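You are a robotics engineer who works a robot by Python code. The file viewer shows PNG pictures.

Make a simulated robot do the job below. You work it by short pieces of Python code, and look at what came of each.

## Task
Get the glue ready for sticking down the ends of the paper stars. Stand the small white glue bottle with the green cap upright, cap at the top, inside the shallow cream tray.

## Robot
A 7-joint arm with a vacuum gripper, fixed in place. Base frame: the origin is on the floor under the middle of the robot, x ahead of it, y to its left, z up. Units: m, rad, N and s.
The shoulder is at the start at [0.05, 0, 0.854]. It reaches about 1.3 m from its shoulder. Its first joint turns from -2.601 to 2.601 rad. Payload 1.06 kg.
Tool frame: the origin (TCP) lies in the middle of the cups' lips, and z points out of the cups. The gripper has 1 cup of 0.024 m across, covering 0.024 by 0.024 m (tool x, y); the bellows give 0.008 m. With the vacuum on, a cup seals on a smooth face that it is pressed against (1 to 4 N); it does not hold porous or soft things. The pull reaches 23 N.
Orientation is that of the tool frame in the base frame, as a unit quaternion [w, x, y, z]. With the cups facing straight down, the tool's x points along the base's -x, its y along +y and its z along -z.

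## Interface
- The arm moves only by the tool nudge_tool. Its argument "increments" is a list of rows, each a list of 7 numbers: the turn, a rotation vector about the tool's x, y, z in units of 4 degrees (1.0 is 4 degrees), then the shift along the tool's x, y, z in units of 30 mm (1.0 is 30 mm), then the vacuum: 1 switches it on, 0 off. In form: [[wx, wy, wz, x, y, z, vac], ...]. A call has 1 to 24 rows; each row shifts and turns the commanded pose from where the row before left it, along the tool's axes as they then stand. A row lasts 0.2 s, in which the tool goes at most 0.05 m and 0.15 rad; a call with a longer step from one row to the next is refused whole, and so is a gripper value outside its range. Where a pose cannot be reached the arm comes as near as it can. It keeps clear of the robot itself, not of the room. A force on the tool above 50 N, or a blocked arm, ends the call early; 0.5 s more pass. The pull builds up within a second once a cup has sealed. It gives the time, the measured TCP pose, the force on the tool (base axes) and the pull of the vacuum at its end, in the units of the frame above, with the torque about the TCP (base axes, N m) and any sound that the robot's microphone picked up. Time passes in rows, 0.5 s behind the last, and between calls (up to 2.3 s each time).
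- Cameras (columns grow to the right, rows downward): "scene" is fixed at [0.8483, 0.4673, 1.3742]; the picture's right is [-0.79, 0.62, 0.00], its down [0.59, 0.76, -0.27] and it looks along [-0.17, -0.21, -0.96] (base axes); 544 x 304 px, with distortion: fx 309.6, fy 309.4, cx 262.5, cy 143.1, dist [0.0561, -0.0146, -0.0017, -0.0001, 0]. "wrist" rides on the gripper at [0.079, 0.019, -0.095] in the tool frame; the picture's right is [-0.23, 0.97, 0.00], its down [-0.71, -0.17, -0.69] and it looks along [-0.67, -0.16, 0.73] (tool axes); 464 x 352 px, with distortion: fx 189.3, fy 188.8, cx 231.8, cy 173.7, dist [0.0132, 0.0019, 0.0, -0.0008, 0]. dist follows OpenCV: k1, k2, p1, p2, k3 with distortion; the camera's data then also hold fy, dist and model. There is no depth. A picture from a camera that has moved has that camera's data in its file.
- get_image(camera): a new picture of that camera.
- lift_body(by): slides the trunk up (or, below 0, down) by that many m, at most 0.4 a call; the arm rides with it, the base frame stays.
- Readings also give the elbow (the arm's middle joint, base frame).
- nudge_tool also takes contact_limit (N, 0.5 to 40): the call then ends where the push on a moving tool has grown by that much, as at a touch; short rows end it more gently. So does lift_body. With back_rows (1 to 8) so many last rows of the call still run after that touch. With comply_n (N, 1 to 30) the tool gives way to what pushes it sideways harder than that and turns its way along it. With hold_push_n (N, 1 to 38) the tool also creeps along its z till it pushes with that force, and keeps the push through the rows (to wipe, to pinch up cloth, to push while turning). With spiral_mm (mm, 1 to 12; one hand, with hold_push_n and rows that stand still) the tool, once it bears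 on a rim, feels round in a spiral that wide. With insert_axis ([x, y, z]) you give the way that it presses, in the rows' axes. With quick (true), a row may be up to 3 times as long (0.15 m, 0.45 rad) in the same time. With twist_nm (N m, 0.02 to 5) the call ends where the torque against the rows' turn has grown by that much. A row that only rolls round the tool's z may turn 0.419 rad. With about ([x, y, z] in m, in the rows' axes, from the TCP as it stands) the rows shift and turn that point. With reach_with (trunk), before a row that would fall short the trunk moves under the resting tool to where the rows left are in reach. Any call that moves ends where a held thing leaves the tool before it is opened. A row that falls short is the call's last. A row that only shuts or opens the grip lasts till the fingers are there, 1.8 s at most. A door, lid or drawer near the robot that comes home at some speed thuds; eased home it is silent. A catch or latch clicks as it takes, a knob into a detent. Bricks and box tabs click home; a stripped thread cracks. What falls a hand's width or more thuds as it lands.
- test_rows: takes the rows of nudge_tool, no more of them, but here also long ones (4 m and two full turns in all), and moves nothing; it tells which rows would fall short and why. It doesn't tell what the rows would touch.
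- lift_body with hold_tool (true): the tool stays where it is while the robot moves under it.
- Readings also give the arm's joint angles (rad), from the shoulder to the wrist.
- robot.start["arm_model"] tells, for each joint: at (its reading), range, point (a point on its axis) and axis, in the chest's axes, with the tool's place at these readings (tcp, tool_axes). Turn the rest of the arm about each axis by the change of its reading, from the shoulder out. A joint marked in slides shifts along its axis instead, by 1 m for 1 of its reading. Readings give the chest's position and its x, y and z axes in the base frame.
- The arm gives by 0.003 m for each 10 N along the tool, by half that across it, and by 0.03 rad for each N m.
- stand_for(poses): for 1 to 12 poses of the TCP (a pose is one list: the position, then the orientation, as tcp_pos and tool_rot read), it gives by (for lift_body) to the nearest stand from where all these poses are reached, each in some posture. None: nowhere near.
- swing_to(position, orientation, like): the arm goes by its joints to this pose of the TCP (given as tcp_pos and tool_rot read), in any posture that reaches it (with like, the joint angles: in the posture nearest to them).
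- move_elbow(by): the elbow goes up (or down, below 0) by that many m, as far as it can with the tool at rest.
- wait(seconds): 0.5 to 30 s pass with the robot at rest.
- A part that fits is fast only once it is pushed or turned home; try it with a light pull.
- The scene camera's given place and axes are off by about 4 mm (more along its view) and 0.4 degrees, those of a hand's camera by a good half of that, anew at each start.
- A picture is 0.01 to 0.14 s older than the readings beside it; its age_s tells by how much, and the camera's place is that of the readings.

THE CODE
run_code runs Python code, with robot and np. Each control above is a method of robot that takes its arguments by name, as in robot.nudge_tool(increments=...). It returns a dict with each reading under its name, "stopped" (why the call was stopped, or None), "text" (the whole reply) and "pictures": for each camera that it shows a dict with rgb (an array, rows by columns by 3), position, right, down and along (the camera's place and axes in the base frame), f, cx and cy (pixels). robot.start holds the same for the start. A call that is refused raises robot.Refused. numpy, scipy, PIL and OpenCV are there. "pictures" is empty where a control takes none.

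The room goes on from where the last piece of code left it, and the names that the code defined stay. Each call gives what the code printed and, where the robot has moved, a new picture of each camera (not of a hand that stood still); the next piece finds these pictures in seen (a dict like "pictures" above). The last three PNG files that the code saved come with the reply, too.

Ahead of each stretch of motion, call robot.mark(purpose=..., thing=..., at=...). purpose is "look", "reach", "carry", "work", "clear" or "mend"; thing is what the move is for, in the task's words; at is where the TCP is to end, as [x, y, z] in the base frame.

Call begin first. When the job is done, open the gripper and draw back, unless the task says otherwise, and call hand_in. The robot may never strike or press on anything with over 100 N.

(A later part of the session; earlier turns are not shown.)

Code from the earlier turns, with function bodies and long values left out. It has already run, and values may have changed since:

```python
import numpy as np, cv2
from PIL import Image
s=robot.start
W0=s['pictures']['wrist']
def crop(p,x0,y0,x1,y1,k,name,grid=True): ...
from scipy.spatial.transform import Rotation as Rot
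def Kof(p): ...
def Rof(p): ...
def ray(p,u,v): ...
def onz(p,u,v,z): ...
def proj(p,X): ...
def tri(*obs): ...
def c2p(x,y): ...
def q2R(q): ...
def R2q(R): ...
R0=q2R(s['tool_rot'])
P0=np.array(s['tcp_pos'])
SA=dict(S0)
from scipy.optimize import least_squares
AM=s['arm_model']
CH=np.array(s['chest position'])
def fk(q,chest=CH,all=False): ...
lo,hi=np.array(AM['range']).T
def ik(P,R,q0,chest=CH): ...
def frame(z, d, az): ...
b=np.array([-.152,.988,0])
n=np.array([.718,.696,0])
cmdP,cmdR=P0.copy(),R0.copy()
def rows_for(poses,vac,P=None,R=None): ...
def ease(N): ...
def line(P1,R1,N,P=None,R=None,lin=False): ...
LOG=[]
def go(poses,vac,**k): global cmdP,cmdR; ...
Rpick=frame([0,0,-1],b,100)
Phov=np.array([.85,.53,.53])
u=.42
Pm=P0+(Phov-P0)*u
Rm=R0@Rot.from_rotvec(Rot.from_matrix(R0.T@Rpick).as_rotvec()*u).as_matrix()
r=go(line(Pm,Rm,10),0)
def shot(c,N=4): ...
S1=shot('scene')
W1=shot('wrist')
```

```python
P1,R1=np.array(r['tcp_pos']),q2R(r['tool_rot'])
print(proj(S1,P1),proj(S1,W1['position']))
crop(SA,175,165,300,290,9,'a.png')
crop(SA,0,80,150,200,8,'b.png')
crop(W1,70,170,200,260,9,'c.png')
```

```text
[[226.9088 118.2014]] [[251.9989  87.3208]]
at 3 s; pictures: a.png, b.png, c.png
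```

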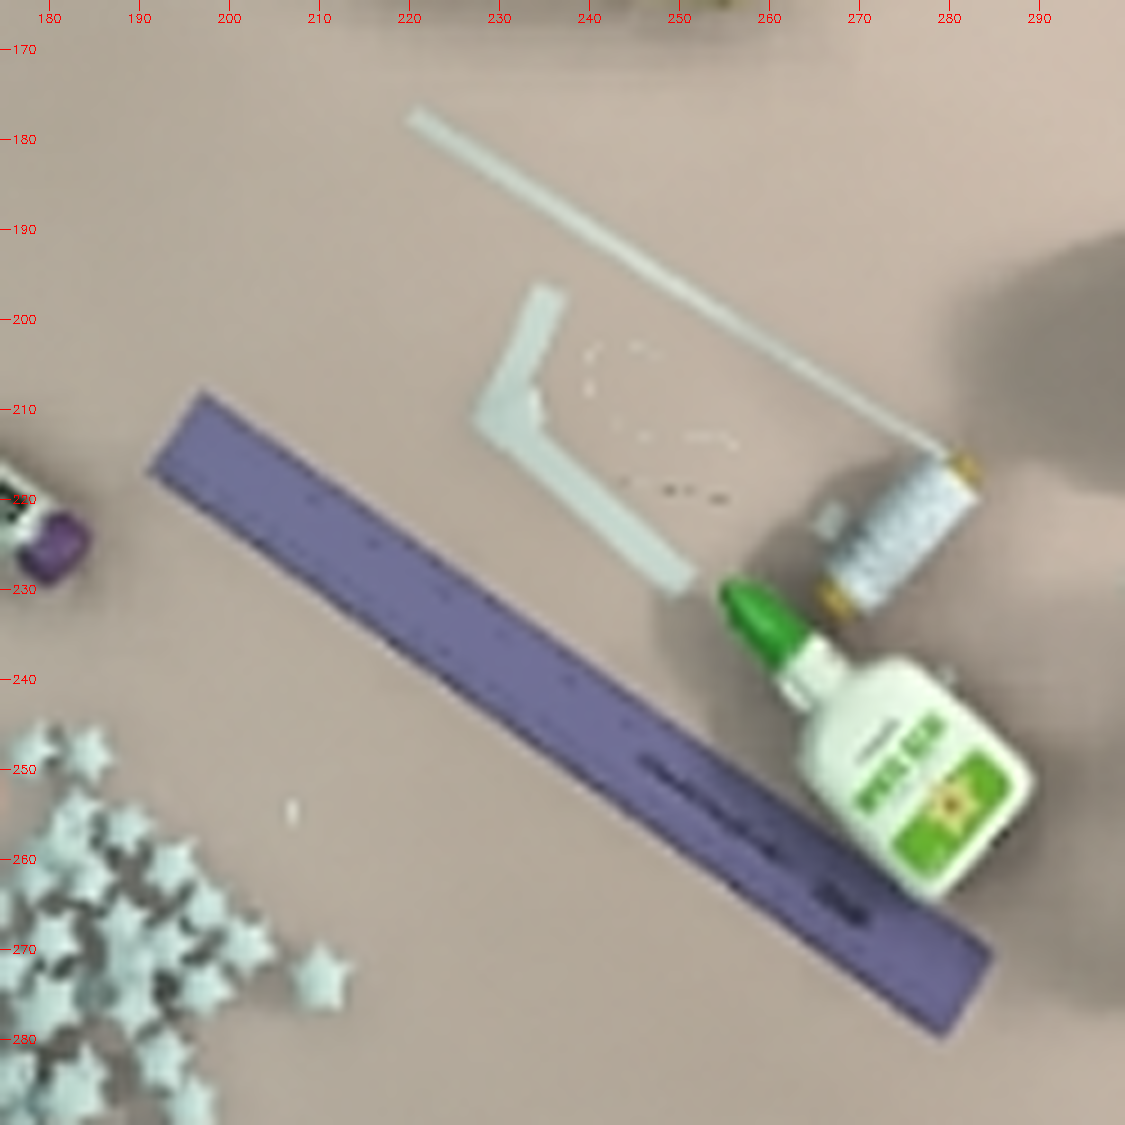

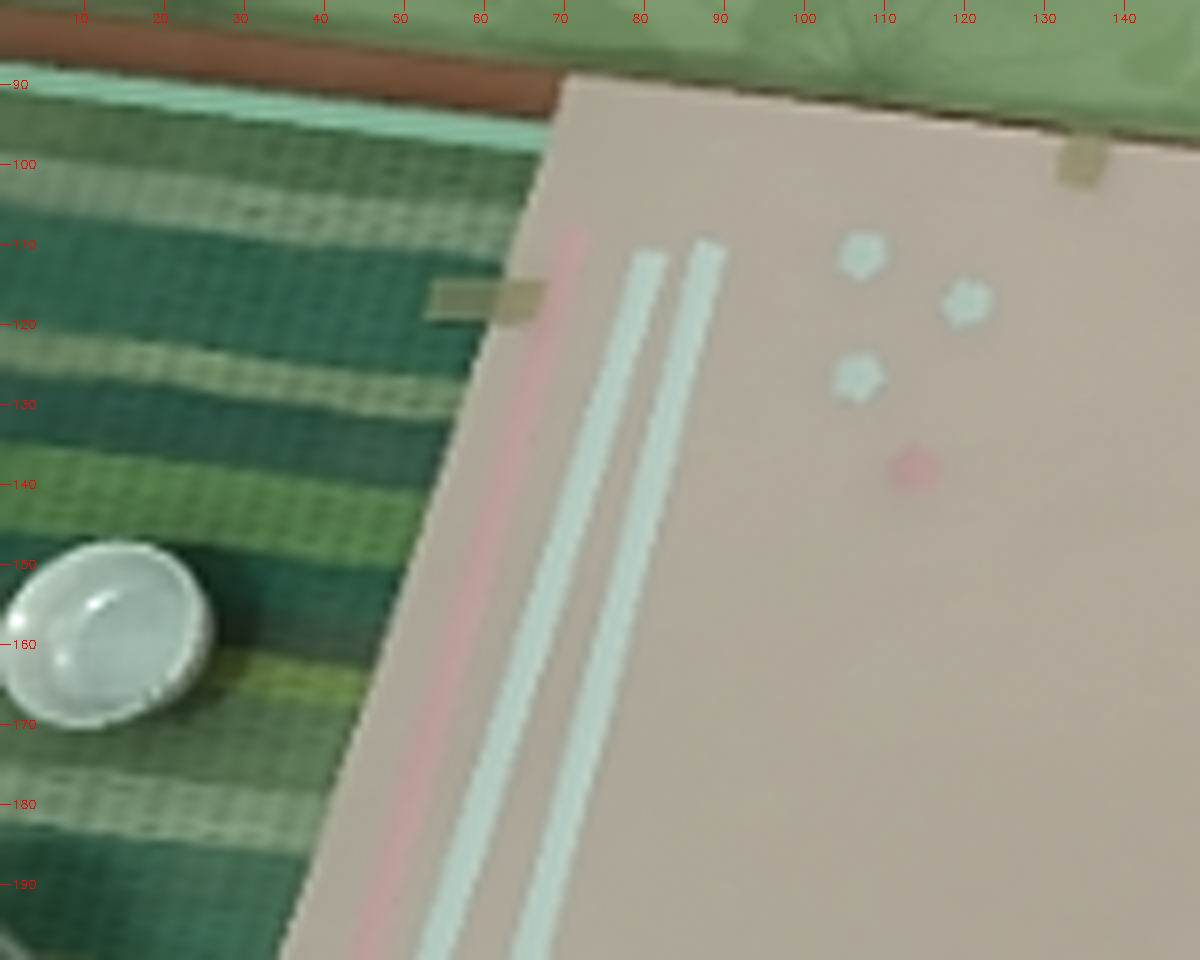

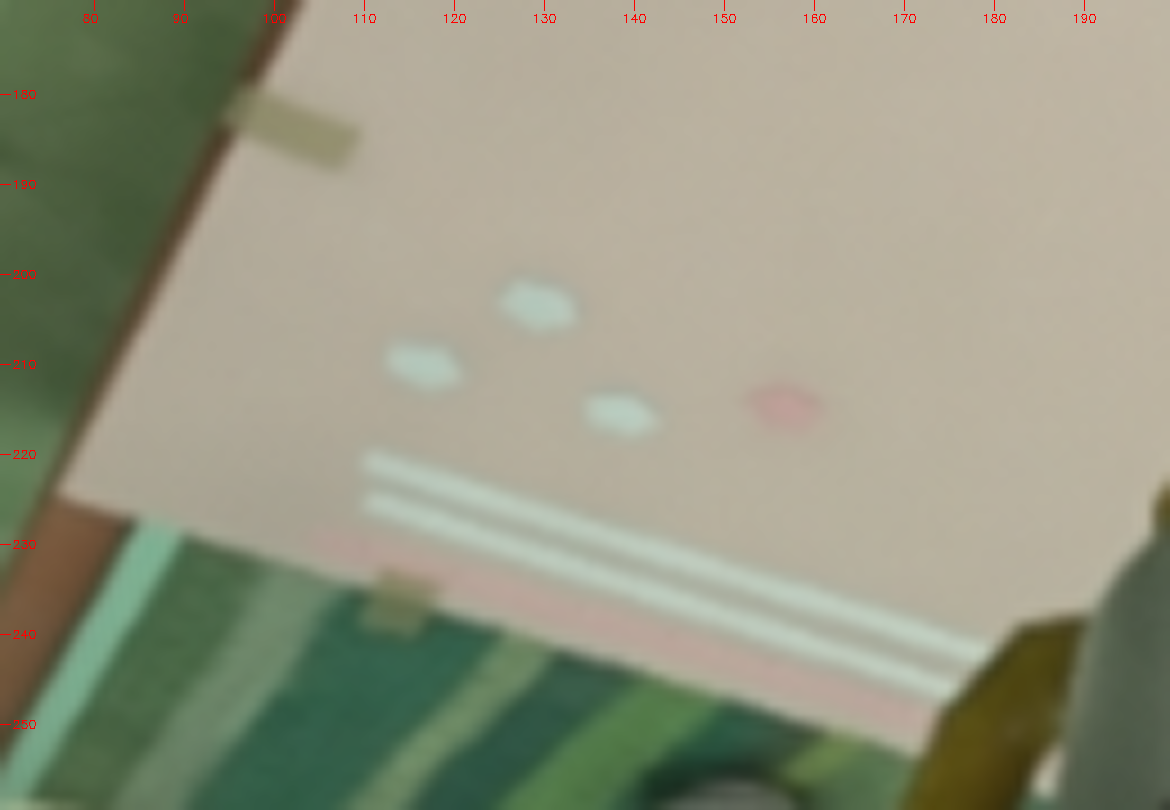

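```python
Rc_t=np.array(AM['tool_axes'])@Rof(W0); pc_t=np.array([.0794,.019,-.095])
def toolpose(W):
    R=Rof(W)@np.linalg.inv(Rc_t);R=Rot.from_matrix(R).as_matrix();return W['position']-R@pc_t,R
print(toolpose(W0)[0],toolpose(W1)[0])
def cp(x0,y0,k): return lambda x,y:(x0+x/k-.5,y0+y/k-.5)
sa=cp(175,165,9);sb=cp(0,80,8);wa=cp(260,70,6);wb=cp(70,170,9);w0a=cp(334,0,5);w0b=cp(150,140,5)
VIEWS={'S':SA,'W0':W0,'W1':W1}
PTS={ # name:(on plane dz or None, obs)
'strip':(0,{'S':sa(412,114),'W0':w0a(413,630),'W1':wa(152,443)}),
'r1':(.002,{'S':sa(203,390),'W0':w0a(391,818),'W1':wa(217,684)}),
'r2':(.002,{'S':sa(145,470),'W0':w0a(391,859),'W1':wa(232,739)}),
'L1':(0,{'S':sa(537,281),'W1':wa(403,422)}),
'L2':(0,{'S':sa(568,293),'W1':wa(443,400)}),
'L3':(0,{'S':sa(698,573),'W1':wa(772,429)}),
'L4':(0,{'S':sa(675,599),'W1':wa(758,459)}),
'sc':(0,{'S':sa(830,520),'W1':wa(906,285)}),
'sc2':(0,{'S':sa(292,811),'W1':wa(531,756)}),
'p1':(0,{'S':sb(967,302),'W1':wb(538,305),'W0':w0b(510,277)}),
'p2':(0,{'S':sb(858,378),'W1':wb(621,414),'W0':w0b(523,331)}),
'p3':(0,{'S':sb(914,469),'W1':wb(785,408),'W0':w0b(600,322)}),
'p4':(0,{'S':sb(863,255),'W1':wb(423,367)}),
'pc':(0,{'S':sb(565,73),'W1':wb(55,494)}),
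'tip':(None,{'S':sa(724,583),'W1':wa(836,436)}),
'star':(None,{'S':sa(322,980),'W1':wa(647,792)}),
}
KNOWN=[('S',toolpose(W0)[0],(190.1,19.2)),('S',toolpose(W1)[0],(227.6,113.9))]
def corr(name,x):
    p=dict(VIEWS[name]);e=x[:6] if name[0]=='S' else x[6:12]
    R=Rof(p);p['position']=p['position']+R@e[:3];R=R@Rot.from_rotvec(e[3:]).as_matrix()
    p['right'],p['down'],p['along']=R.T;return p
def BA():
    names=list(PTS)
    X0=[tri(*[(VIEWS[v],*uv) for v,uv in PTS[k][1].items()])[0] for k in names]
    def f(x):
        C={v:corr(v,x) for v in VIEWS};res=[x[:6]/[.004,.004,.007,.007,.007,.007],x[6:12]/[.0025,.0025,.004,.004,.004,.004]]
        for i,k in enumerate(names):
            X=x[13+3*i:16+3*i]
            for v,uv in PTS[k][1].items(): res.append((proj(C[v],X)[0]-uv)/(.35 if v[0]=='S' else .6))
            if PTS[k][0] is not None: res.append([(X[2]-x[12]-PTS[k][0])/.0008])
        for v,X,uv in KNOWN: res.append((proj(C[v],X)[0]-uv)/.6)
        P,R=toolpose(W0);a=np.linspace(0,2*np.pi,60);c=proj(C['W0'],P+(R@np.array([.012*np.cos(a),.012*np.sin(a),0*a])).T)
        res.append([((c[:,0].min()+c[:,0].max())/2-232.8)/.5,(c[:,1].min()-150.3)/1.5])
        return np.concatenate(res)
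    o=least_squares(f,np.r_[np.zeros(12),.44,np.ravel(X0)],x_scale=.003)
    x=o.x;print('rms',np.sqrt(np.mean(o.fun**2)),x[:13],'sd z',np.sqrt(np.linalg.inv(o.jac.T@o.jac)[12,12]))
    return x,{k:x[13+3*i:16+3*i] for i,k in enumerate(names)}
xb,XP=BA();print(XP)
SC=corr('S',xb);zt=xb[12]
sg=cp(245,215,16)
for nm,(x,y),z in [('tip',(168,238),.013),('capbase',(295,358),.013),('bl',(535,810),.013),('br',(730,590),.013),('star',(572,630),.025),('txt',(482,560),.025),('brand',(442,516),.025)]:
    print(nm,onz(SC,*sg(x,y),zt+z))
```

```text
[ 0.6752 -0.0558  0.6743] [0.7493 0.1899 0.6132]
rms 0.3468802696012878 [-0.0012  0.004   0.0028 -0.01   -0.0023  0.0057 -0.0006  0.0005 -0.0044 -0.0011  0.0013  0.0018  0.432 ] sd z 0.00226558123647337
{'strip': array([0.864 , 0.2726, 0.4324]), 'r1': array([0.9711, 0.3034, 0.4336]), 'r2': array([1.0005, 0.3128, 0.4339]), 'L1': array([0.8646, 0.3436, 0.4321]), 'L2': array([0.8587, 0.3532, 0.432 ]), 'L3': array([0.8797, 0.4506, 0.4319]), 'L4': array([0.8906, 0.452 , 0.4318]), 'sc': array([0.8361, 0.4642, 0.432 ]), 'sc2': array([1.0244, 0.4275, 0.4321]), 'p1': array([ 0.9971, -0.0789,  0.4321]), 'p2': array([ 1.047 , -0.0787,  0.4321]), 'p3': array([ 1.0498, -0.0331,  0.432 ]), 'p4': array([ 1.0187, -0.1216,  0.4322]), 'pc': array([ 1.0696, -0.2617,  0.4318]), 'tip': array([0.8749, 0.4584, 0.4438]), 'star': array([1.0442, 0.4734, 0.4381])}
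tip [0.8749 0.4588 0.445 ]
capbase [0.8698 0.489  0.445 ]
bl [0.8835 0.5733 0.445 ]
br [0.8339 0.5668 0.445 ]
star [0.8598 0.5536 0.457 ]
txt [0.8648 0.5351 0.457 ]
brand [0.8657 0.5251 0.457 ]
at 3 s; pictures: none, as the robot has not moved
```

```python
robot.mark(purpose='reach',thing='small white glue bottle with the green cap',at=[.864,.534,.456])
r=go(line([.864,.534,.492],Rpick,13),0)
W2=shot('wrist');S2=shot('scene');print(toolpose(W2))
crop(W2,150,60,320,200,7,'a.png')
crop(W2,0,0,464,352,3,'b.png',False)
```

```text
time_s: 5.5
tcp_pos: [0.8631, 0.5335, 0.4915]
tool_rot: [-0.001, -0.161, 0.987, 0.001]
wrist_force: [0.2, -0.2, -0.1]
wrist_torque: [0.02, -0.01, -0.01]
pull: 0.1
joint angles: [-0.579, 1.398, 0.257, 0.251, 0.002, -1.401, 0.257]
elbow: [0.7842, 0.4803, 0.7018]
joints allow a turn about the tool's z of: [2.618, -3.142]
trunk travel left (down, up): [-0.349, 0.361]
chest position: [0.0, 0.0011, 0.8543]
chest axes: [[1.0, 0.0, -0.0001], [0.0, 1.0, -0.0002], [0.0001, 0.0002, 1.0]]
cmd [0.864 0.534 0.492] [ 0.     -0.1629  0.9866  0.    ]
(array([0.8631, 0.5329, 0.4907]), array([[-0.9478, -0.3187, -0.0046],
       [-0.3187,  0.9479, -0.0011],
       [ 0.0047,  0.0004, -1.    ]]))
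at 5 s; pictures: scene, wrist, a.png, b.png
```

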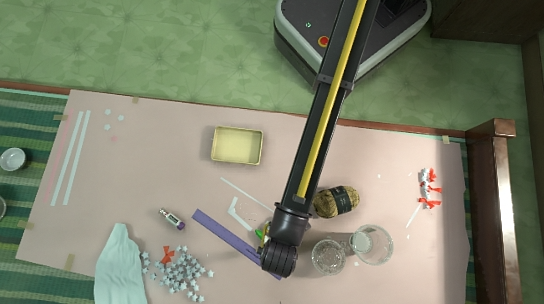

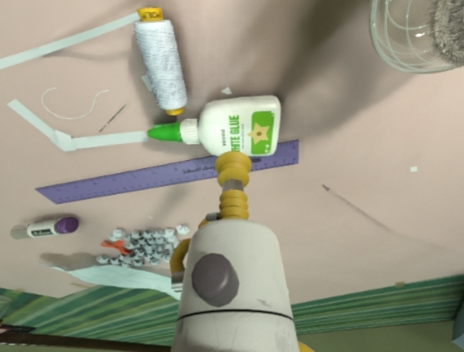

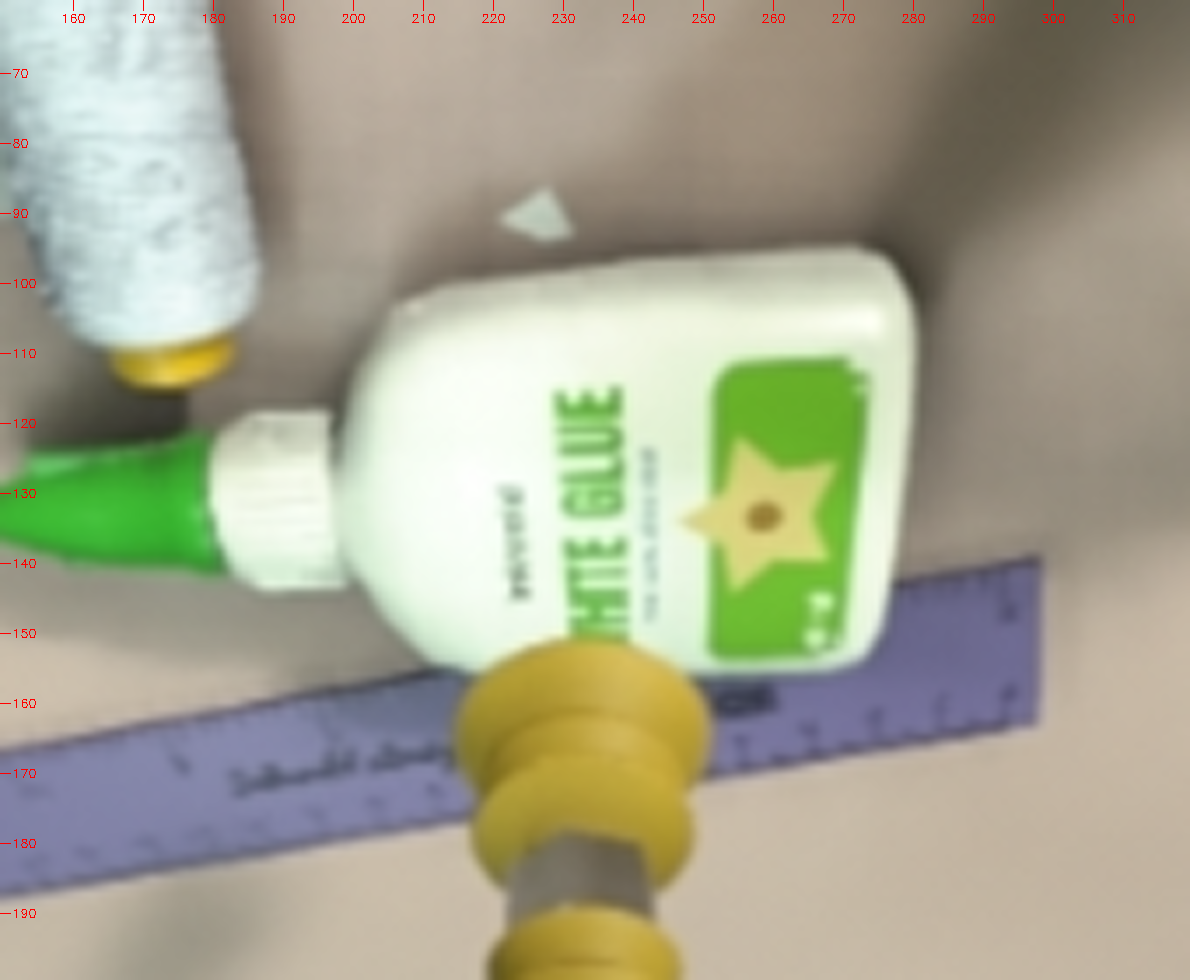

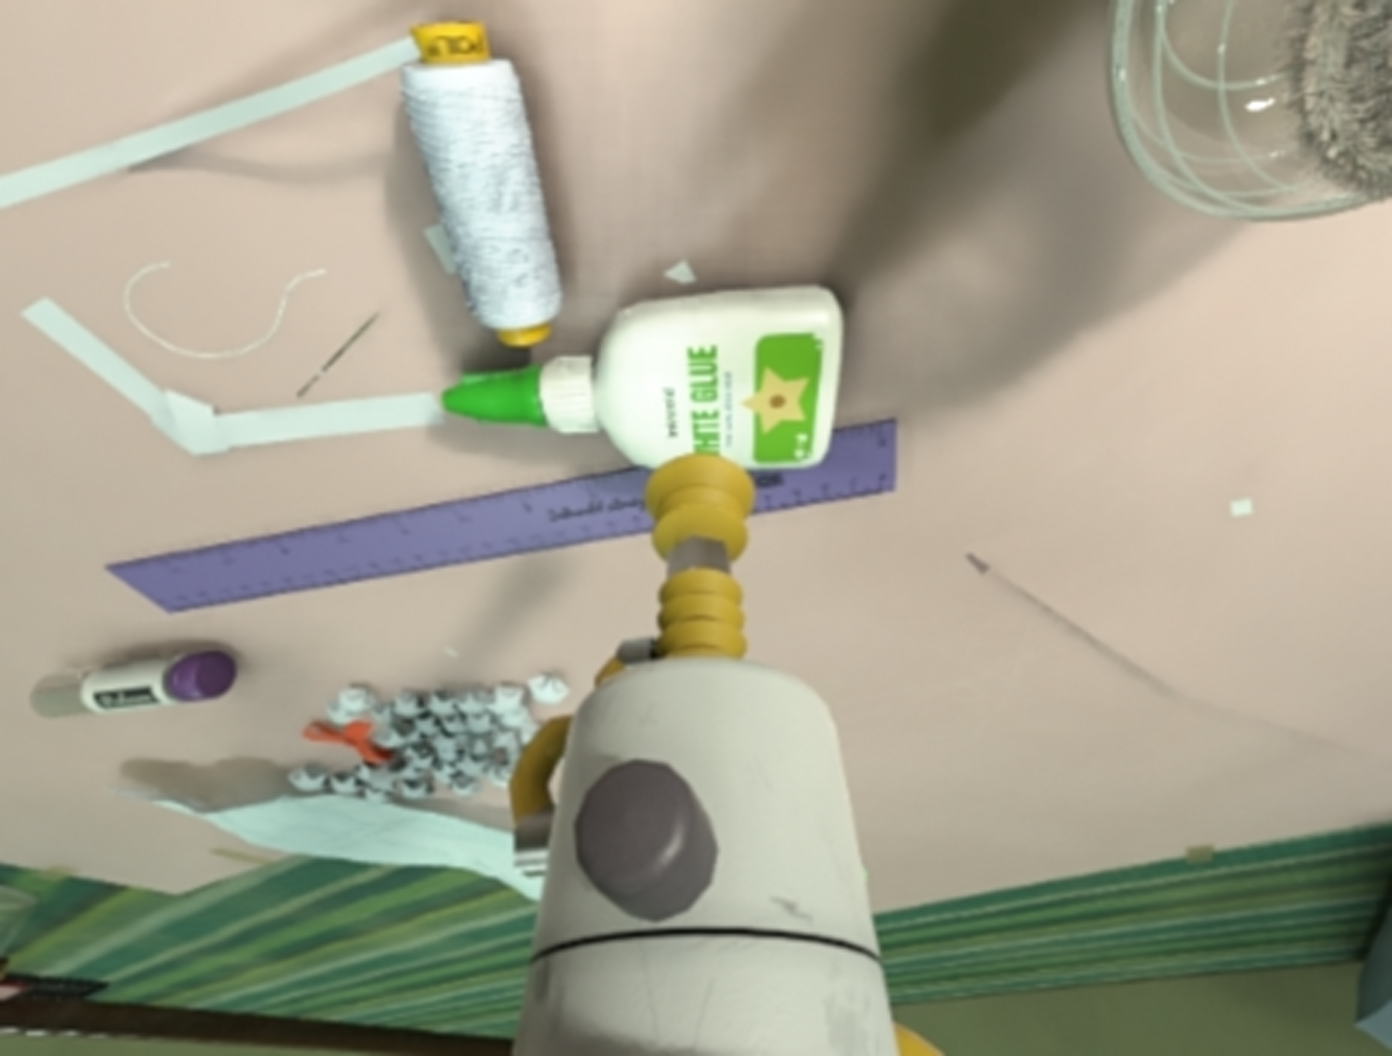

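```python
VIEWS['W2']=W2
a2=cp(150,60,7);b2=cp(0,0,3)
PTS['r1'][1]['W2']=b2(105,566);PTS['r2'][1]['W2']=b2(171,613)
PTS['L1'][1]['W2']=b2(21,314);PTS['L2'][1]['W2']=b2(46,297);PTS['sc2'][1]['W2']=b2(451,652)
PTS['tip'][1]['W2']=b2(441,402);PTS['star'][1]['W2']=b2(548,688)
PTS['r3']=(.002,{'S':sa(996,955),'W2':a2(1043,554)})
PTS['r4']=(.002,{'S':sa(942,1042),'W2':a2(1039,724)})
PTS['lstar']=(None,{'S':sg(572,630),'W2':a2(764,517)})
PTS['brand']=(None,{'S':sg(442,516),'W2':a2(516,543),'W1':wa(1164,408)})
PTS['sq']=(0,{'S':cp(245,215,16)(0,0),'W2':b2(1241,507)});del PTS['sq']
xb,XP=BA();zt=xb[12];print({k:XP[k] for k in('tip','lstar','brand','r3','r4')})
WC=corr('W2',xb);SC=corr('S',xb)
zl=(XP['lstar'][2]+XP['brand'][2])/2
def ortho(p,z,cx,cy,w,h,res,name=None):
    xs=cx+(np.arange(int(h/res))-h/res/2)*res;ys=cy+(np.arange(int(w/res))-w/res/2)*res
    Y,X=np.meshgrid(ys,xs);uv=proj(p,np.c_[X.ravel(),Y.ravel(),np.full(X.size,z)]).reshape(*X.shape,2).astype(np.float32)
    a=cv2.remap(p['rgb'],uv[...,0],uv[...,1],cv2.INTER_CUBIC)
    for x in np.arange(np.ceil(xs[0]*100),xs[-1]*100)/100:
        i=int((x-xs[0])/res);cv2.putText(a,'%.2f'%x,(2,i),0,.4,(255,0,0))
        for y in np.arange(np.ceil(ys[0]*100),ys[-1]*100)/100:
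            j=int((y-ys[0])/res);cv2.circle(a,(j,i),1,(255,0,0),-1);cv2.putText(a,'%.2f'%y,(j-14,10),0,.4,(255,0,0))
    if name: Image.fromarray(a).save(name)
    return a
ortho(WC,zl,.865,.515,.14,.09,.000125,'a.png');ortho(SC,zl-.008,.865,.515,.14,.09,.000125,'b.png')
for nm,xy in [('star tip',(677,521)),('star notch',(813,515)),('g1',(716,385)),('g2',(708,645))]: print(nm,onz(WC,*a2(*xy),zl))
```

```text
rms 0.40294916767478955 [-0.0001  0.0046  0.0039 -0.0085 -0.0031  0.0029 -0.0006  0.0008 -0.0042  0.0021  0.001  -0.0009  0.4306] sd z 0.0017724750783736645
{'tip': array([0.8736, 0.458 , 0.4433]), 'lstar': array([0.858 , 0.5535, 0.4551]), 'brand': array([0.8643, 0.5251, 0.4548]), 'r3': array([0.8742, 0.598 , 0.4322]), 'r4': array([0.9035, 0.607 , 0.4325])}
star tip [0.8595 0.5436 0.4549]
star notch [0.8574 0.5592 0.4549]
g1 [0.8426 0.5455 0.4549]
g2 [0.8768 0.55   0.4549]
at 5 s; pictures: a.png, b.png
```

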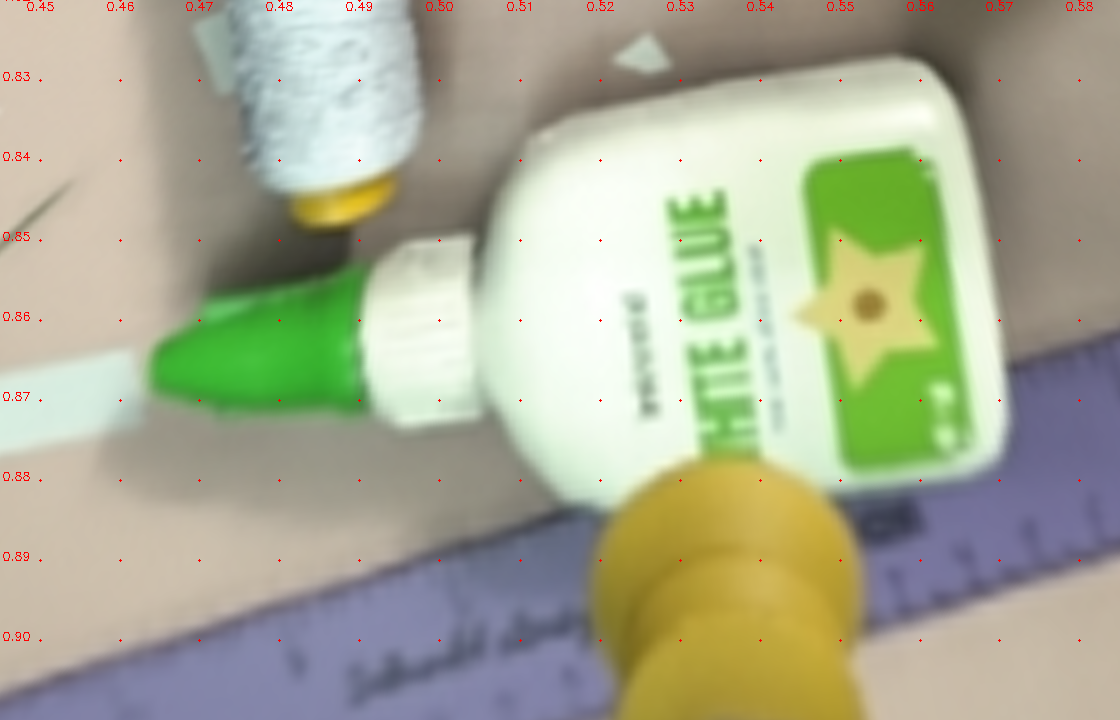

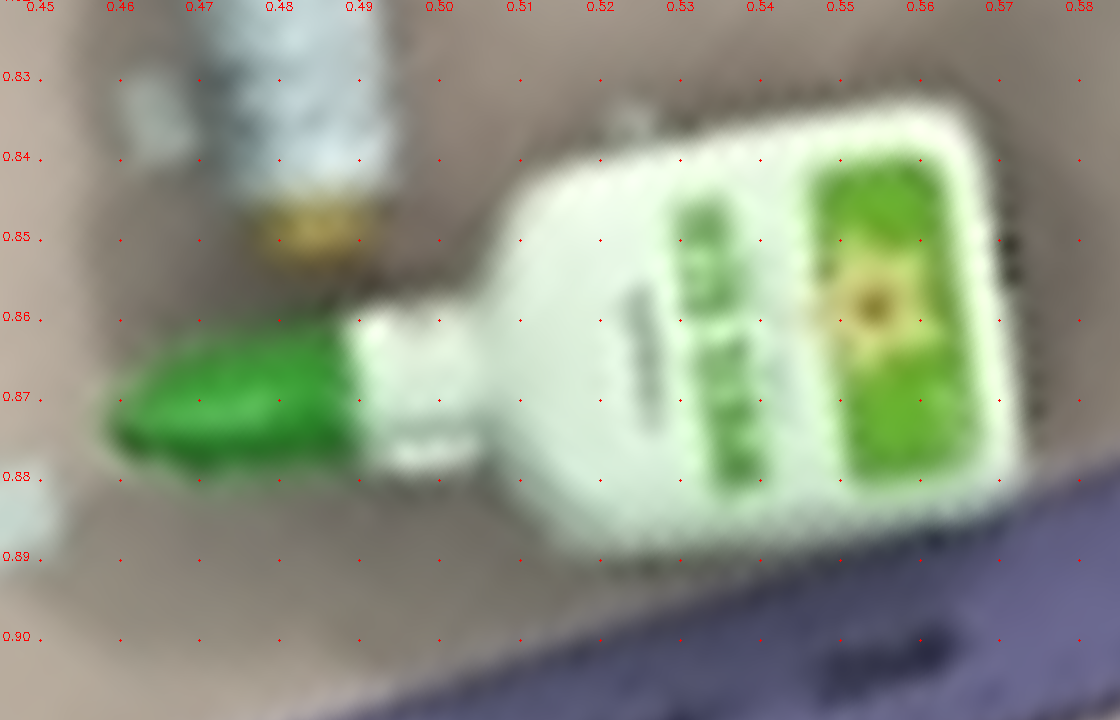

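```python
robot.mark(purpose='reach',thing='small white glue bottle with the green cap',at=[.863,.534,.452])
ps=[(np.array([.8633,.534,z]),Rpick) for z in (.48,.468,.461,.458,.456,.454,.452,.450,.448,.446)]
r=go(ps,1,contact_limit=2.5)
W3=shot('wrist');print(toolpose(W3));crop(W3,120,90,320,230,6,'a.png')
```

```text
time_s: 8.3
tcp_pos: [0.8622, 0.5337, 0.4541]
tool_rot: [-0.001, -0.163, 0.987, 0.0]
wrist_force: [-0.2, -0.3, 0.0]
wrist_torque: [0.01, -0.03, -0.01]
pull: 22.7
joint angles: [-0.581, 1.361, 0.26, 0.255, 0.002, -1.363, 0.253]
elbow: [0.7806, 0.4795, 0.6673]
joints allow a turn about the tool's z of: [2.618, -3.142]
trunk travel left (down, up): [-0.349, 0.361]
chest position: [0.0, 0.0011, 0.8542]
chest axes: [[1.0, 0.0, 0.0], [0.0, 1.0, -0.0001], [0.0, 0.0001, 1.0]]
stopped in row 8: the force on the tool changed by as much as was asked; the commanded pose now lies on the row's line, as far along as the tool got
cmd [0.8622 0.5337 0.4541] [-0.001  -0.1629  0.9866  0.    ]
(array([0.8627, 0.5343, 0.4543]), array([[-0.9469, -0.3214, -0.0016],
       [-0.3214,  0.947 , -0.0005],
       [ 0.0016, -0.    , -1.    ]]))
at 8 s; pictures: scene, wrist, a.png
```

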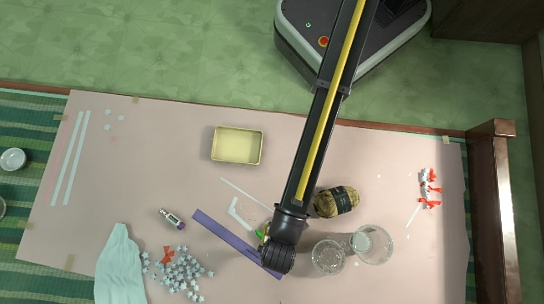

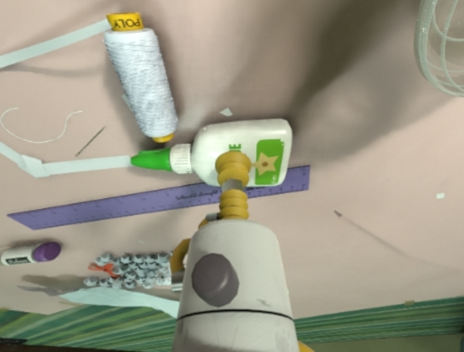

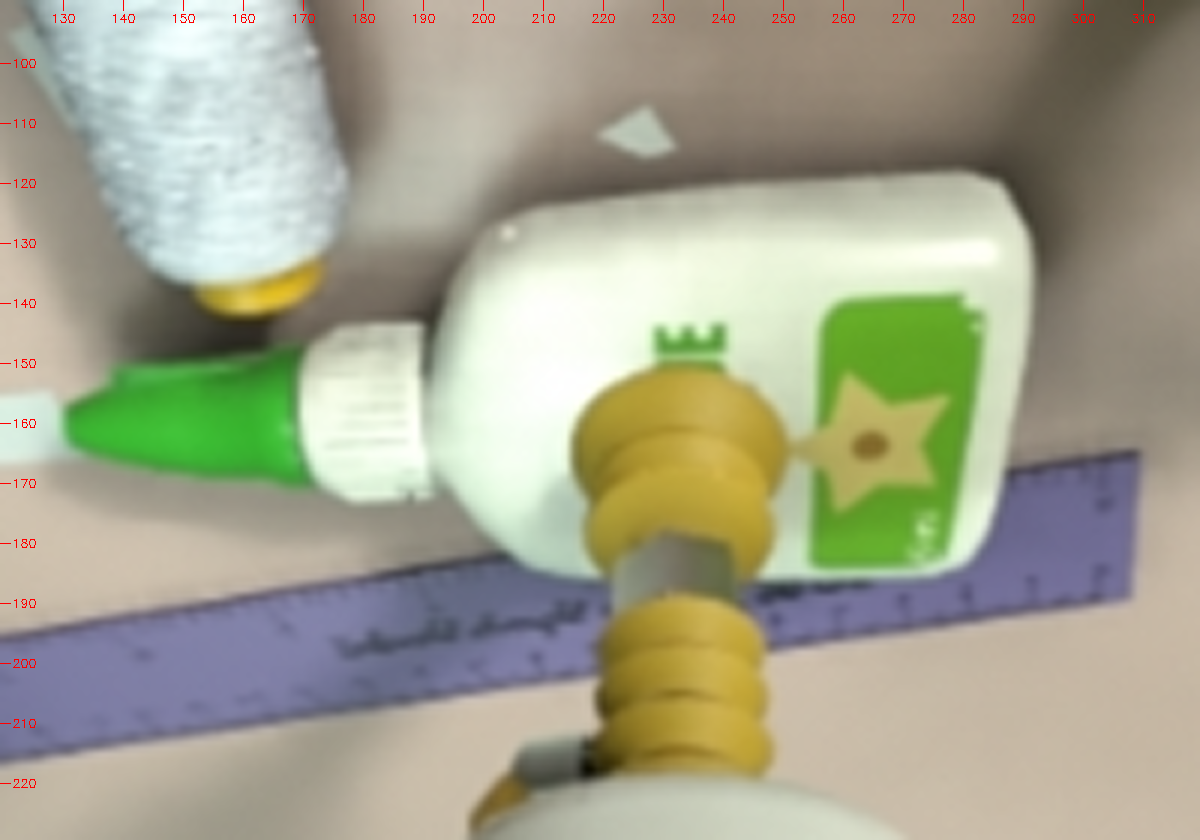

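```python
Pg,Rg=toolpose(W3)
ang=np.radians(8.2);b=np.array([-np.sin(ang),np.cos(ang),0]);dt=Rg.T@b;az=np.degrees(np.arctan2(dt[1],dt[0]));print(dt,az)
W1C=corr('W1',xb);W0C=corr('W0',xb)
t1=cp(185,0,7);ts=cp(195,110,12)
def inter(a,b,c,d):
    h=lambda p:np.r_[p,1];x=np.cross(np.cross(h(a),h(b)),np.cross(h(c),h(d)));return x[:2]/x[2]
# rim centre lines: near, right, far, left
LW=[(t1(130,712),t1(560,95)),(t1(715,100),t1(990,450)),(t1(975,578),t1(520,1003)),(t1(420,1005),t1(140,810))]
LS=[(ts(320,198),ts(760,245)),(ts(808,300),ts(773,600)),(ts(710,648),ts(250,598)),(ts(200,540),ts(245,245))]
C=[]
for i in range(4):
    X,e=tri((W1C,*inter(*LW[i],*LW[(i+1)%4])),(SC,*inter(*LS[i],*LS[(i+1)%4])));print(X,e);C.append(X)
C=np.array(C);TC=C.mean(0);n=(C[1]+C[2]-C[0]-C[3])/2;n[2]=0;print(TC,np.linalg.norm(n),np.linalg.norm(C[0]-C[3]));n/=np.linalg.norm(n);print(n)
for uv in [(200,102),(240,106),(280,111)]: print('edge',(onz(SC,*uv,zt)-TC)@n)
for uv in [(335,54),(381,0)]: print('edge',(onz(W0C,*uv,zt)-TC)@n)
Rpl=frame(n,[0,0,-1],az);Ppl=TC-n*.020;Ppl[2]=zt+.003+.037;print(Ppl)
Pab=Ppl+[0,0,.05];Plift=Pg+[0,0,.08]
qa,_=ik(Plift,Rg,np.array(r['joint angles']));qb,_=ik(Pab,Rpl,[0,1,.1,.1,-.9,.8,-1]);print(qa,qb)
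for u in np.linspace(0,1,11):
    P,R,pts=fk(qa+(qb-qa)*u,all=True);print(round(u,1),P,R[:,2],'wrist',pts[5],'cam',P+R@pc_t)
```

```text
[-0.183   0.9831 -0.0003] 100.54635478003404
[0.6736 0.2402 0.4534] [0.0006, 0.0006]
[0.749  0.3162 0.4542] [0.0002, 0.0002]
[0.8527 0.2137 0.4542] [0.0001, 0.0001]
[0.778  0.1371 0.4533] [0.0, 0.0]
[0.7633 0.2268 0.4538] 0.10701973595916604 0.1467505457371022
[0.7011 0.713  0.    ]
edge -0.1345104230376256
edge -0.13495169090340114
edge -0.13168615022392266
edge -0.13567751350459886
edge -0.1347459719937786
[0.7493 0.2125 0.4706]
[-0.5806  1.4408  0.2504  0.2504  0.0004 -1.4425  0.2533] [-0.1304  1.0402  0.0897  0.0897 -0.9963  0.8236 -0.9452]
0.0 [0.8627 0.5343 0.5343] [-0.0016 -0.0005 -1.    ] wrist [0.8631 0.5344 0.7273] cam [0.7816 0.5268 0.6294]
0.1 [0.8938 0.4809 0.505 ] [ 0.2062  0.0143 -0.9784] wrist [0.854  0.4781 0.6939] cam [0.7958 0.464  0.5812]
0.2 [0.918  0.4284 0.4865] [ 0.401   0.027  -0.9157] wrist [0.8406 0.4233 0.6632] cam [0.809  0.4006 0.5417]
0.3 [0.9336 0.3795 0.4774] [ 0.5722  0.0481 -0.8187] wrist [0.8232 0.3702 0.6354] cam [0.8202 0.3388 0.5118]
0.4 [0.9393 0.336  0.4759] [ 0.7118  0.0863 -0.6971] wrist [0.8019 0.3194 0.6105] cam [0.8281 0.2805 0.4918]
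0.5 [0.9344 0.2994 0.4799] [ 0.814   0.147  -0.5619] wrist [0.7773 0.271  0.5884] cam [0.8314 0.228  0.4812]
0.6 [0.9184 0.2701 0.4872] [ 0.8753  0.2319 -0.4244] wrist [0.7494 0.2254 0.5692] cam [0.8288 0.183  0.4787]
0.7 [0.8913 0.2481 0.496 ] [ 0.8939  0.3383 -0.2941] wrist [0.7188 0.1828 0.5528] cam [0.8191 0.1466 0.4827]
0.8 [0.8536 0.2322 0.5049] [ 0.8698  0.4602 -0.1781] wrist [0.6858 0.1434 0.5392] cam [0.8015 0.1191 0.4915]
0.9 [0.806  0.221  0.5131] [ 0.8045  0.5886 -0.08  ] wrist [0.6507 0.1074 0.5285] cam [0.7755 0.0999 0.5032]
1.0 [0.7493 0.2125 0.5206] [0.7011 0.713  0.    ] wrist [0.614  0.0749 0.5206] cam [0.7408 0.0876 0.5165]
at 8 s; pictures: none, as the robot has not moved
```

```python
Ppl=TC-n*.022;Ppl[2]=zt+.003+.037
Pab=Ppl.copy();Pab[2]=.507
qa,_=ik(Pg+[0,0,.03],Rg,np.array(r['joint angles']));qb,_=ik(Pab,Rpl,[0,1,.1,.1,-.9,.8,-1])
v=np.r_[0,0,.25,.55,.85,np.ones(16),.85,.55,.22];U=np.cumsum(v)/v.sum()
Z=np.r_[Pg[2]+np.array([.011,.032,.052,.067,.076,.08]),np.full(10,Pg[2]+.08),Pg[2]+.08+(Pab[2]-Pg[2]-.08)*ease(8)]
et=np.cross([0,0,1],dt)
bpts=np.array([dt*a+et*w+[0,0,h] for a,w,h in [(.037,.025,0),(.037,-.025,0),(.037,.025,.024),(.037,-.025,.024),(-.078,0,.012)]])
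poses=[];q=qa.copy();Rprev=Rg
for u,z in zip(U,Z):
    P=Pg+(Pab-Pg)*u;P[2]=z
    if u==0: R=Rg
    else:
        w=(qa+(qb-qa)*u)[4:]
        o=least_squares(lambda y:fk(np.r_[y[0],y[1],y[2],y[2],w])[0]-P,q[:3]);q=np.r_[o.x,o.x[2],w];R=Rot.from_matrix(fk(q)[1]).as_matrix()
    poses.append((P,R));print(P,q,'rot %.3f'%Rot.from_matrix(Rprev.T@R).magnitude(),'bottle low %.3f cam %.3f'%((P+bpts@R.T)[:,2].min(),(P+R@pc_t)[2]));Rprev=R
cmdP,cmdR=np.array([.8633,.534,.4543]),Rpick.copy()
print(robot.test_rows(increments=rows_for(poses,1))['text'])
```

```text
[0.8627 0.5343 0.4653] [-0.5806  1.3907  0.2542  0.2542  0.0004 -1.3923  0.2533] rot 0.000 bottle low 0.441 cam 0.560
[0.8627 0.5343 0.4863] [-0.5806  1.3907  0.2542  0.2542  0.0004 -1.3923  0.2533] rot 0.000 bottle low 0.462 cam 0.581
[0.8613 0.5301 0.5063] [-0.5803  1.4103  0.246   0.246  -0.0124 -1.3634  0.2375] rot 0.053 bottle low 0.481 cam 0.597
[0.858  0.5209 0.5213] [-0.5795  1.4208  0.234   0.234  -0.0405 -1.2999  0.2027] rot 0.089 bottle low 0.495 cam 0.605
[0.8529 0.5066 0.5303] [-0.5779  1.4215  0.2184  0.2184 -0.0839 -1.2016  0.1489] rot 0.126 bottle low 0.501 cam 0.604
[0.847  0.4898 0.5343] [-0.5748  1.413   0.2017  0.2017 -0.135  -1.086   0.0857] rot 0.143 bottle low 0.502 cam 0.595
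[0.841  0.4731 0.5343] [-0.57    1.3975  0.1865  0.1865 -0.186  -0.9704  0.0225] rot 0.140 bottle low 0.498 cam 0.584
[0.835  0.4563 0.5343] [-0.5632  1.3792  0.1723  0.1723 -0.2371 -0.8548 -0.0408] rot 0.139 bottle low 0.495 cam 0.572
[0.8291 0.4395 0.5343] [-0.554   1.3585  0.159   0.159  -0.2882 -0.7391 -0.104 ] rot 0.138 bottle low 0.492 cam 0.561
[0.8231 0.4228 0.5343] [-0.542   1.3357  0.1468  0.1468 -0.3393 -0.6235 -0.1672] rot 0.138 bottle low 0.490 cam 0.552
[0.8172 0.406  0.5343] [-0.5269  1.3111  0.1356  0.1356 -0.3904 -0.5079 -0.2305] rot 0.137 bottle low 0.488 cam 0.543
[0.8112 0.3892 0.5343] [-0.5085  1.2854  0.1256  0.1256 -0.4414 -0.3923 -0.2937] rot 0.135 bottle low 0.486 cam 0.536
[0.8052 0.3724 0.5343] [-0.4867  1.2589  0.1166  0.1166 -0.4925 -0.2767 -0.3569] rot 0.134 bottle low 0.485 cam 0.530
[0.7993 0.3557 0.5343] [-0.4614  1.2321  0.1088  0.1088 -0.5436 -0.1611 -0.4201] rot 0.132 bottle low 0.484 cam 0.525
[0.7933 0.3389 0.5343] [-0.4327  1.2055  0.1021  0.1021 -0.5947 -0.0455 -0.4834] rot 0.130 bottle low 0.484 cam 0.522
[0.7874 0.3221 0.5343] [-0.4006  1.1795  0.0965  0.0965 -0.6458  0.0701 -0.5466] rot 0.129 bottle low 0.484 cam 0.520
[0.7814 0.3054 0.5331] [-0.3655  1.1534  0.0922  0.0922 -0.6968  0.1858 -0.6098] rot 0.126 bottle low 0.484 cam 0.518
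[0.7754 0.2886 0.53  ] [-0.3275  1.1267  0.0894  0.0894 -0.7479  0.3014 -0.6731] rot 0.123 bottle low 0.482 cam 0.515
[0.7695 0.2718 0.5256] [-0.2871  1.1004  0.088   0.088  -0.799   0.417  -0.7363] rot 0.121 bottle low 0.479 cam 0.512
[0.7635 0.255  0.5206] [-0.2447  1.0755  0.0878  0.0878 -0.8501  0.5326 -0.7995] rot 0.119 bottle low 0.476 cam 0.509
[0.7576 0.2383 0.5156] [-0.2009  1.053   0.0887  0.0887 -0.9012  0.6482 -0.8628] rot 0.117 bottle low 0.474 cam 0.507
[0.7525 0.224  0.5113] [-0.1629  1.0357  0.0903  0.0903 -0.9446  0.7465 -0.9165] rot 0.099 bottle low 0.472 cam 0.505
[0.7492 0.2148 0.5082] [-0.1381  1.0252  0.0919  0.0919 -0.9727  0.8101 -0.9513] rot 0.063 bottle low 0.470 cam 0.503
[0.7479 0.2111 0.507 ] [-0.1282  1.0214  0.0926  0.0926 -0.9839  0.8355 -0.9652] rot 0.025 bottle low 0.470 cam 0.503
every row is in reach
at 8 s; pictures: scene, wrist
```

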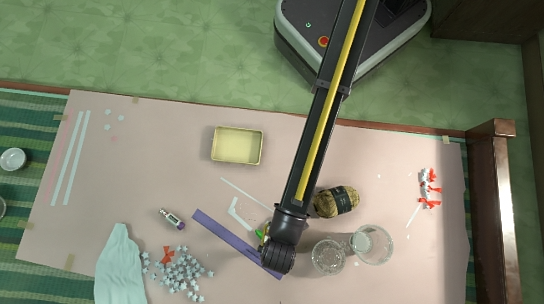

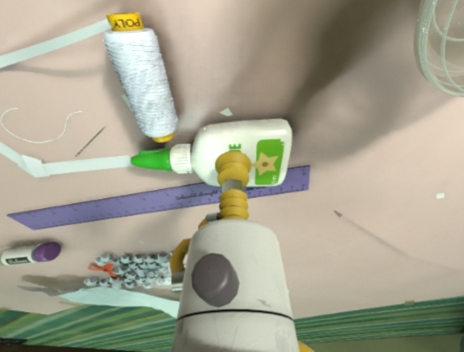

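```python
robot.mark(purpose='carry',thing='small white glue bottle with the green cap',at=[float(x) for x in Ppl])
r=go(poses,1)
W4=shot('wrist');S4=shot('scene');print(toolpose(W4));crop(W4,0,0,464,352,3,'a.png',False);crop(S4,180,40,300,180,8,'b.png')
```

```text
time_s: 13.5
tcp_pos: [0.7474, 0.2093, 0.5071]
tool_rot: [-0.625, 0.676, -0.209, 0.329]
wrist_force: [0.0, -0.4, -1.0]
wrist_torque: [0.03, 0.0, -0.01]
pull: 23.0
joint angles: [-0.131, 1.021, 0.094, 0.089, -0.979, 0.829, -0.97]
elbow: [0.5283, 0.0615, 0.5614]
joints allow a turn about the tool's z of: [3.84, -1.92]
trunk travel left (down, up): [-0.349, 0.361]
chest position: [0.0, 0.001, 0.8542]
chest axes: [[1.0, 0.0, 0.0], [0.0, 1.0, 0.0], [0.0, 0.0, 1.0]]
cmd [0.7479 0.2111 0.507 ] [-0.627   0.6763 -0.2066  0.3269]
(array([0.7463, 0.2118, 0.506 ]), array([[ 0.6977,  0.1316,  0.7042],
       [-0.6919, -0.1313,  0.71  ],
       [ 0.1859, -0.9826, -0.0006]]))
at 14 s; pictures: scene, wrist, a.png, b.png
```

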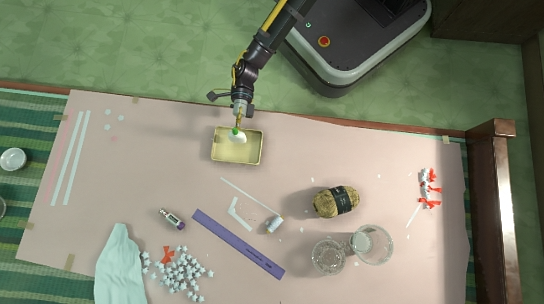

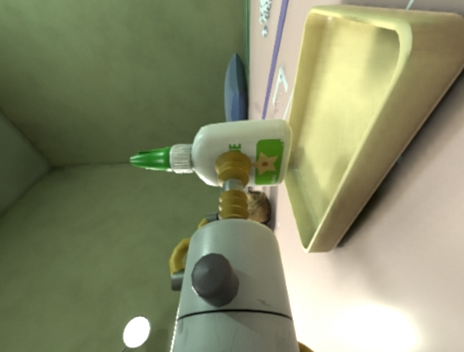

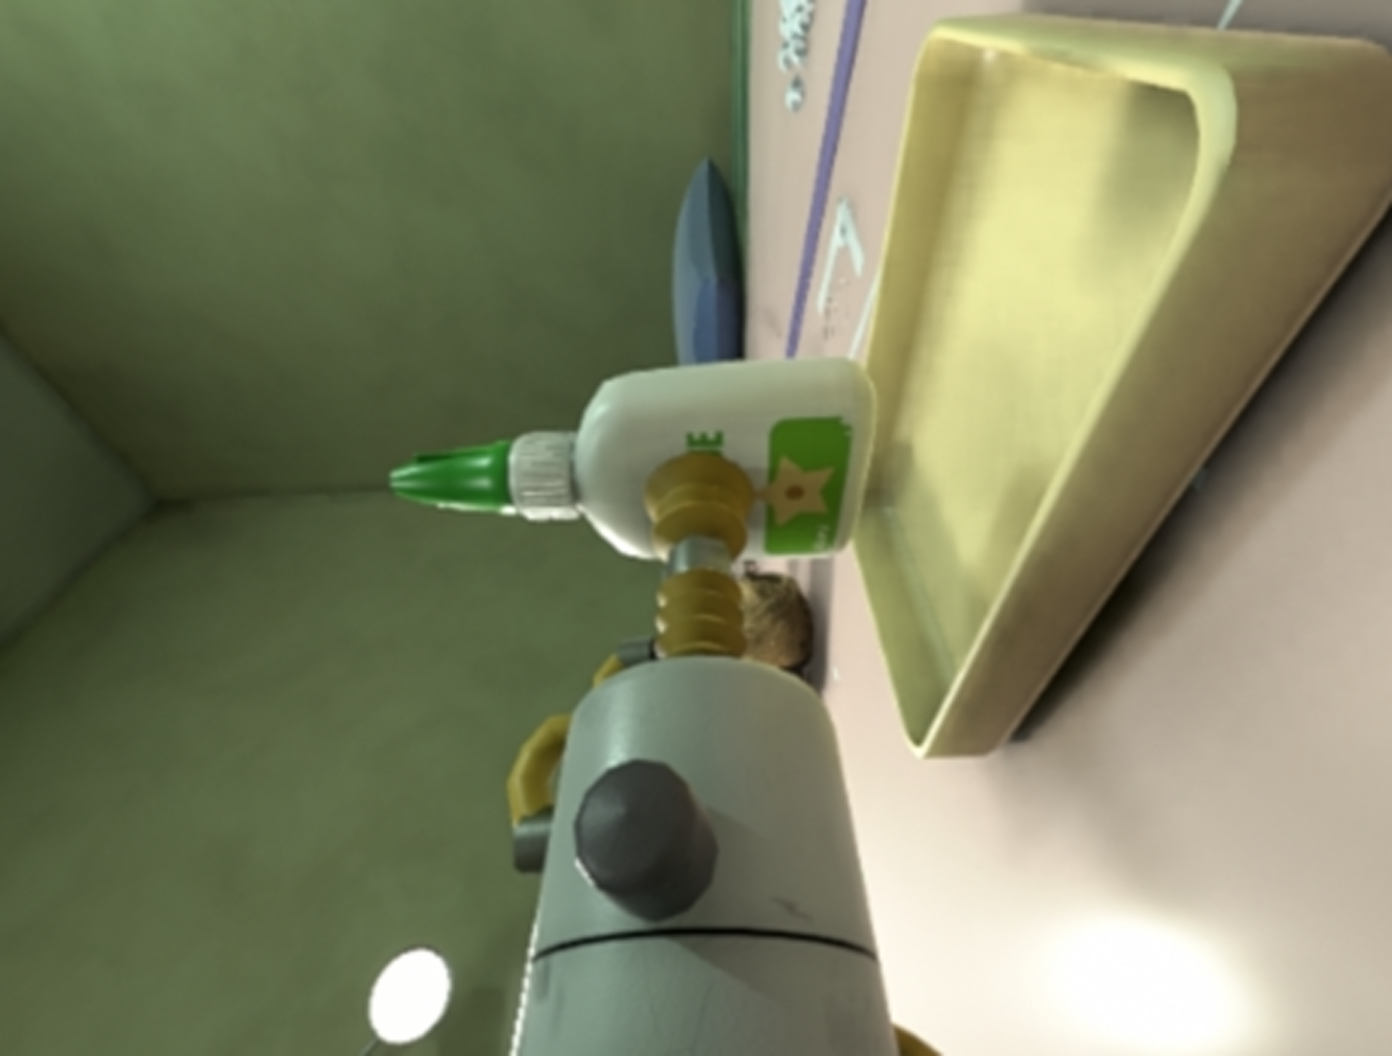

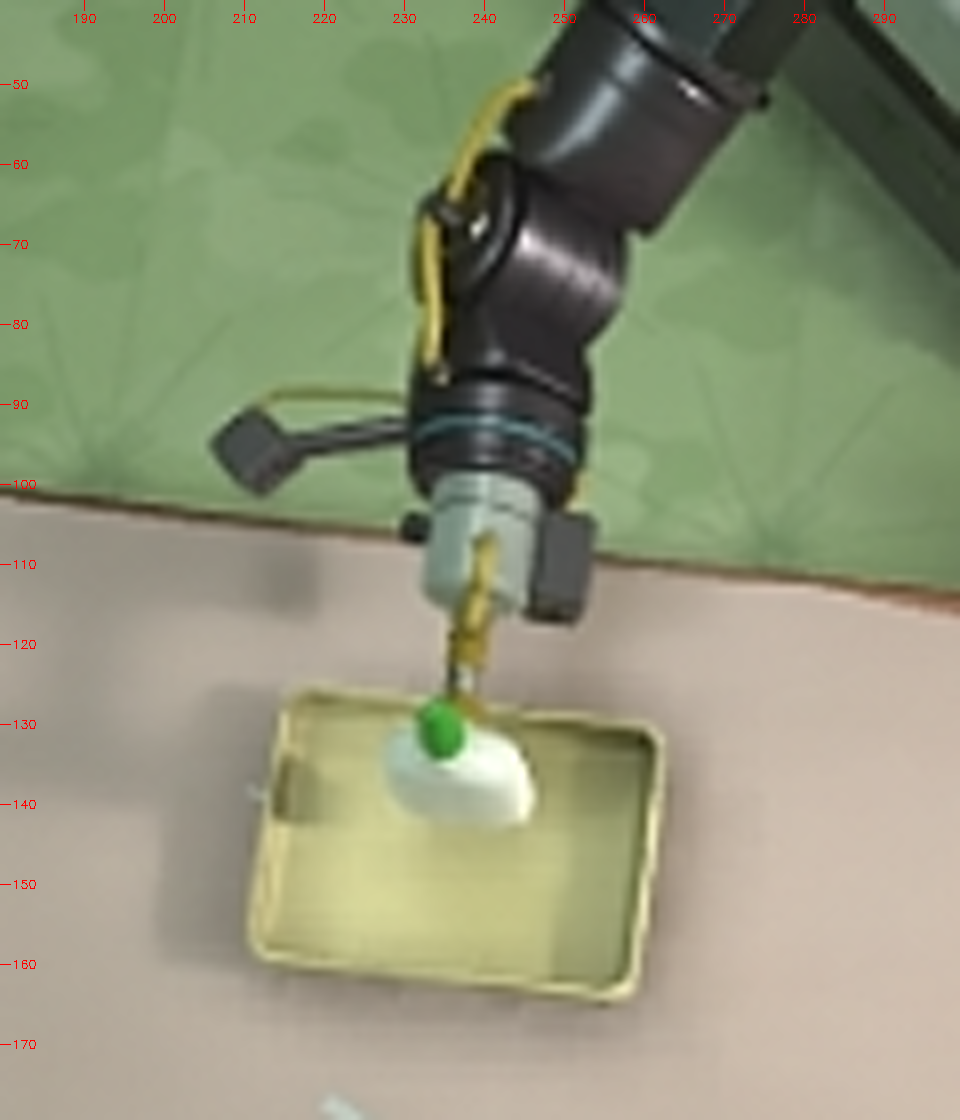

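```python
VIEWS['W4']=W4;W4C=corr('W4',xb);P4,R4=toolpose(W4)
tip,e=tri((W4C,*b2(388,482)),(SC,*cp(180,40,8)(438,716)))
ctr=P4+R4[:,2]*.012;lean=np.degrees(np.arctan2((tip-ctr)[:2],(tip-ctr)[2]));print(tip,e,ctr,lean,R4@dt)
if np.abs(lean).max()<3:
    robot.mark(purpose='carry',thing='small white glue bottle with the green cap',at=[float(x) for x in Ppl])
    ps=[(np.r_[cmdP[:2],z],cmdR.copy()) for z in (.496,.484,.478,.475,.4735,.472,.471,.470,.469,.468,.467,.466,.465)]
    r=go(ps,1,contact_limit=1.8)
    W5=shot('wrist');S5=shot('scene');print(toolpose(W5));crop(W5,0,0,464,352,3,'a.png',False);crop(S5,180,40,300,180,8,'b.png')
```

```text
[0.7546 0.2237 0.5848] [0.0009, 0.0009] [0.7548 0.2203 0.5059] [-0.0971  2.4453] [ 0.0015 -0.0027 -1.    ]
time_s: 16.4
tcp_pos: [0.7477, 0.2107, 0.4715]
tool_rot: [-0.625, 0.677, -0.208, 0.329]
wrist_force: [-0.2, 0.0, 0.7]
wrist_torque: [-0.05, -0.03, 0.01]
pull: 23.1
joint angles: [-0.129, 0.977, 0.105, 0.099, -0.946, 0.855, -1.019]
elbow: [0.5312, 0.0622, 0.5292]
joints allow a turn about the tool's z of: [4.014, -1.92]
trunk travel left (down, up): [-0.349, 0.361]
chest position: [0.0, 0.001, 0.8542]
chest axes: [[1.0, 0.0, 0.0001], [0.0, 1.0, 0.0], [-0.0001, 0.0, 1.0]]
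stopped in row 9: the force on the tool changed by as much as was asked; the commanded pose now lies on the row's line, as far along as the tool got
cmd [0.7477 0.2107 0.4715] [-0.6249  0.6768 -0.208   0.3289]
(array([0.7468, 0.2105, 0.4711]), array([[ 0.6972,  0.1312,  0.7047],
       [-0.6922, -0.1321,  0.7095],
       [ 0.1862, -0.9825, -0.0013]]))
at 16 s; pictures: scene, wrist, a.png, b.png
```

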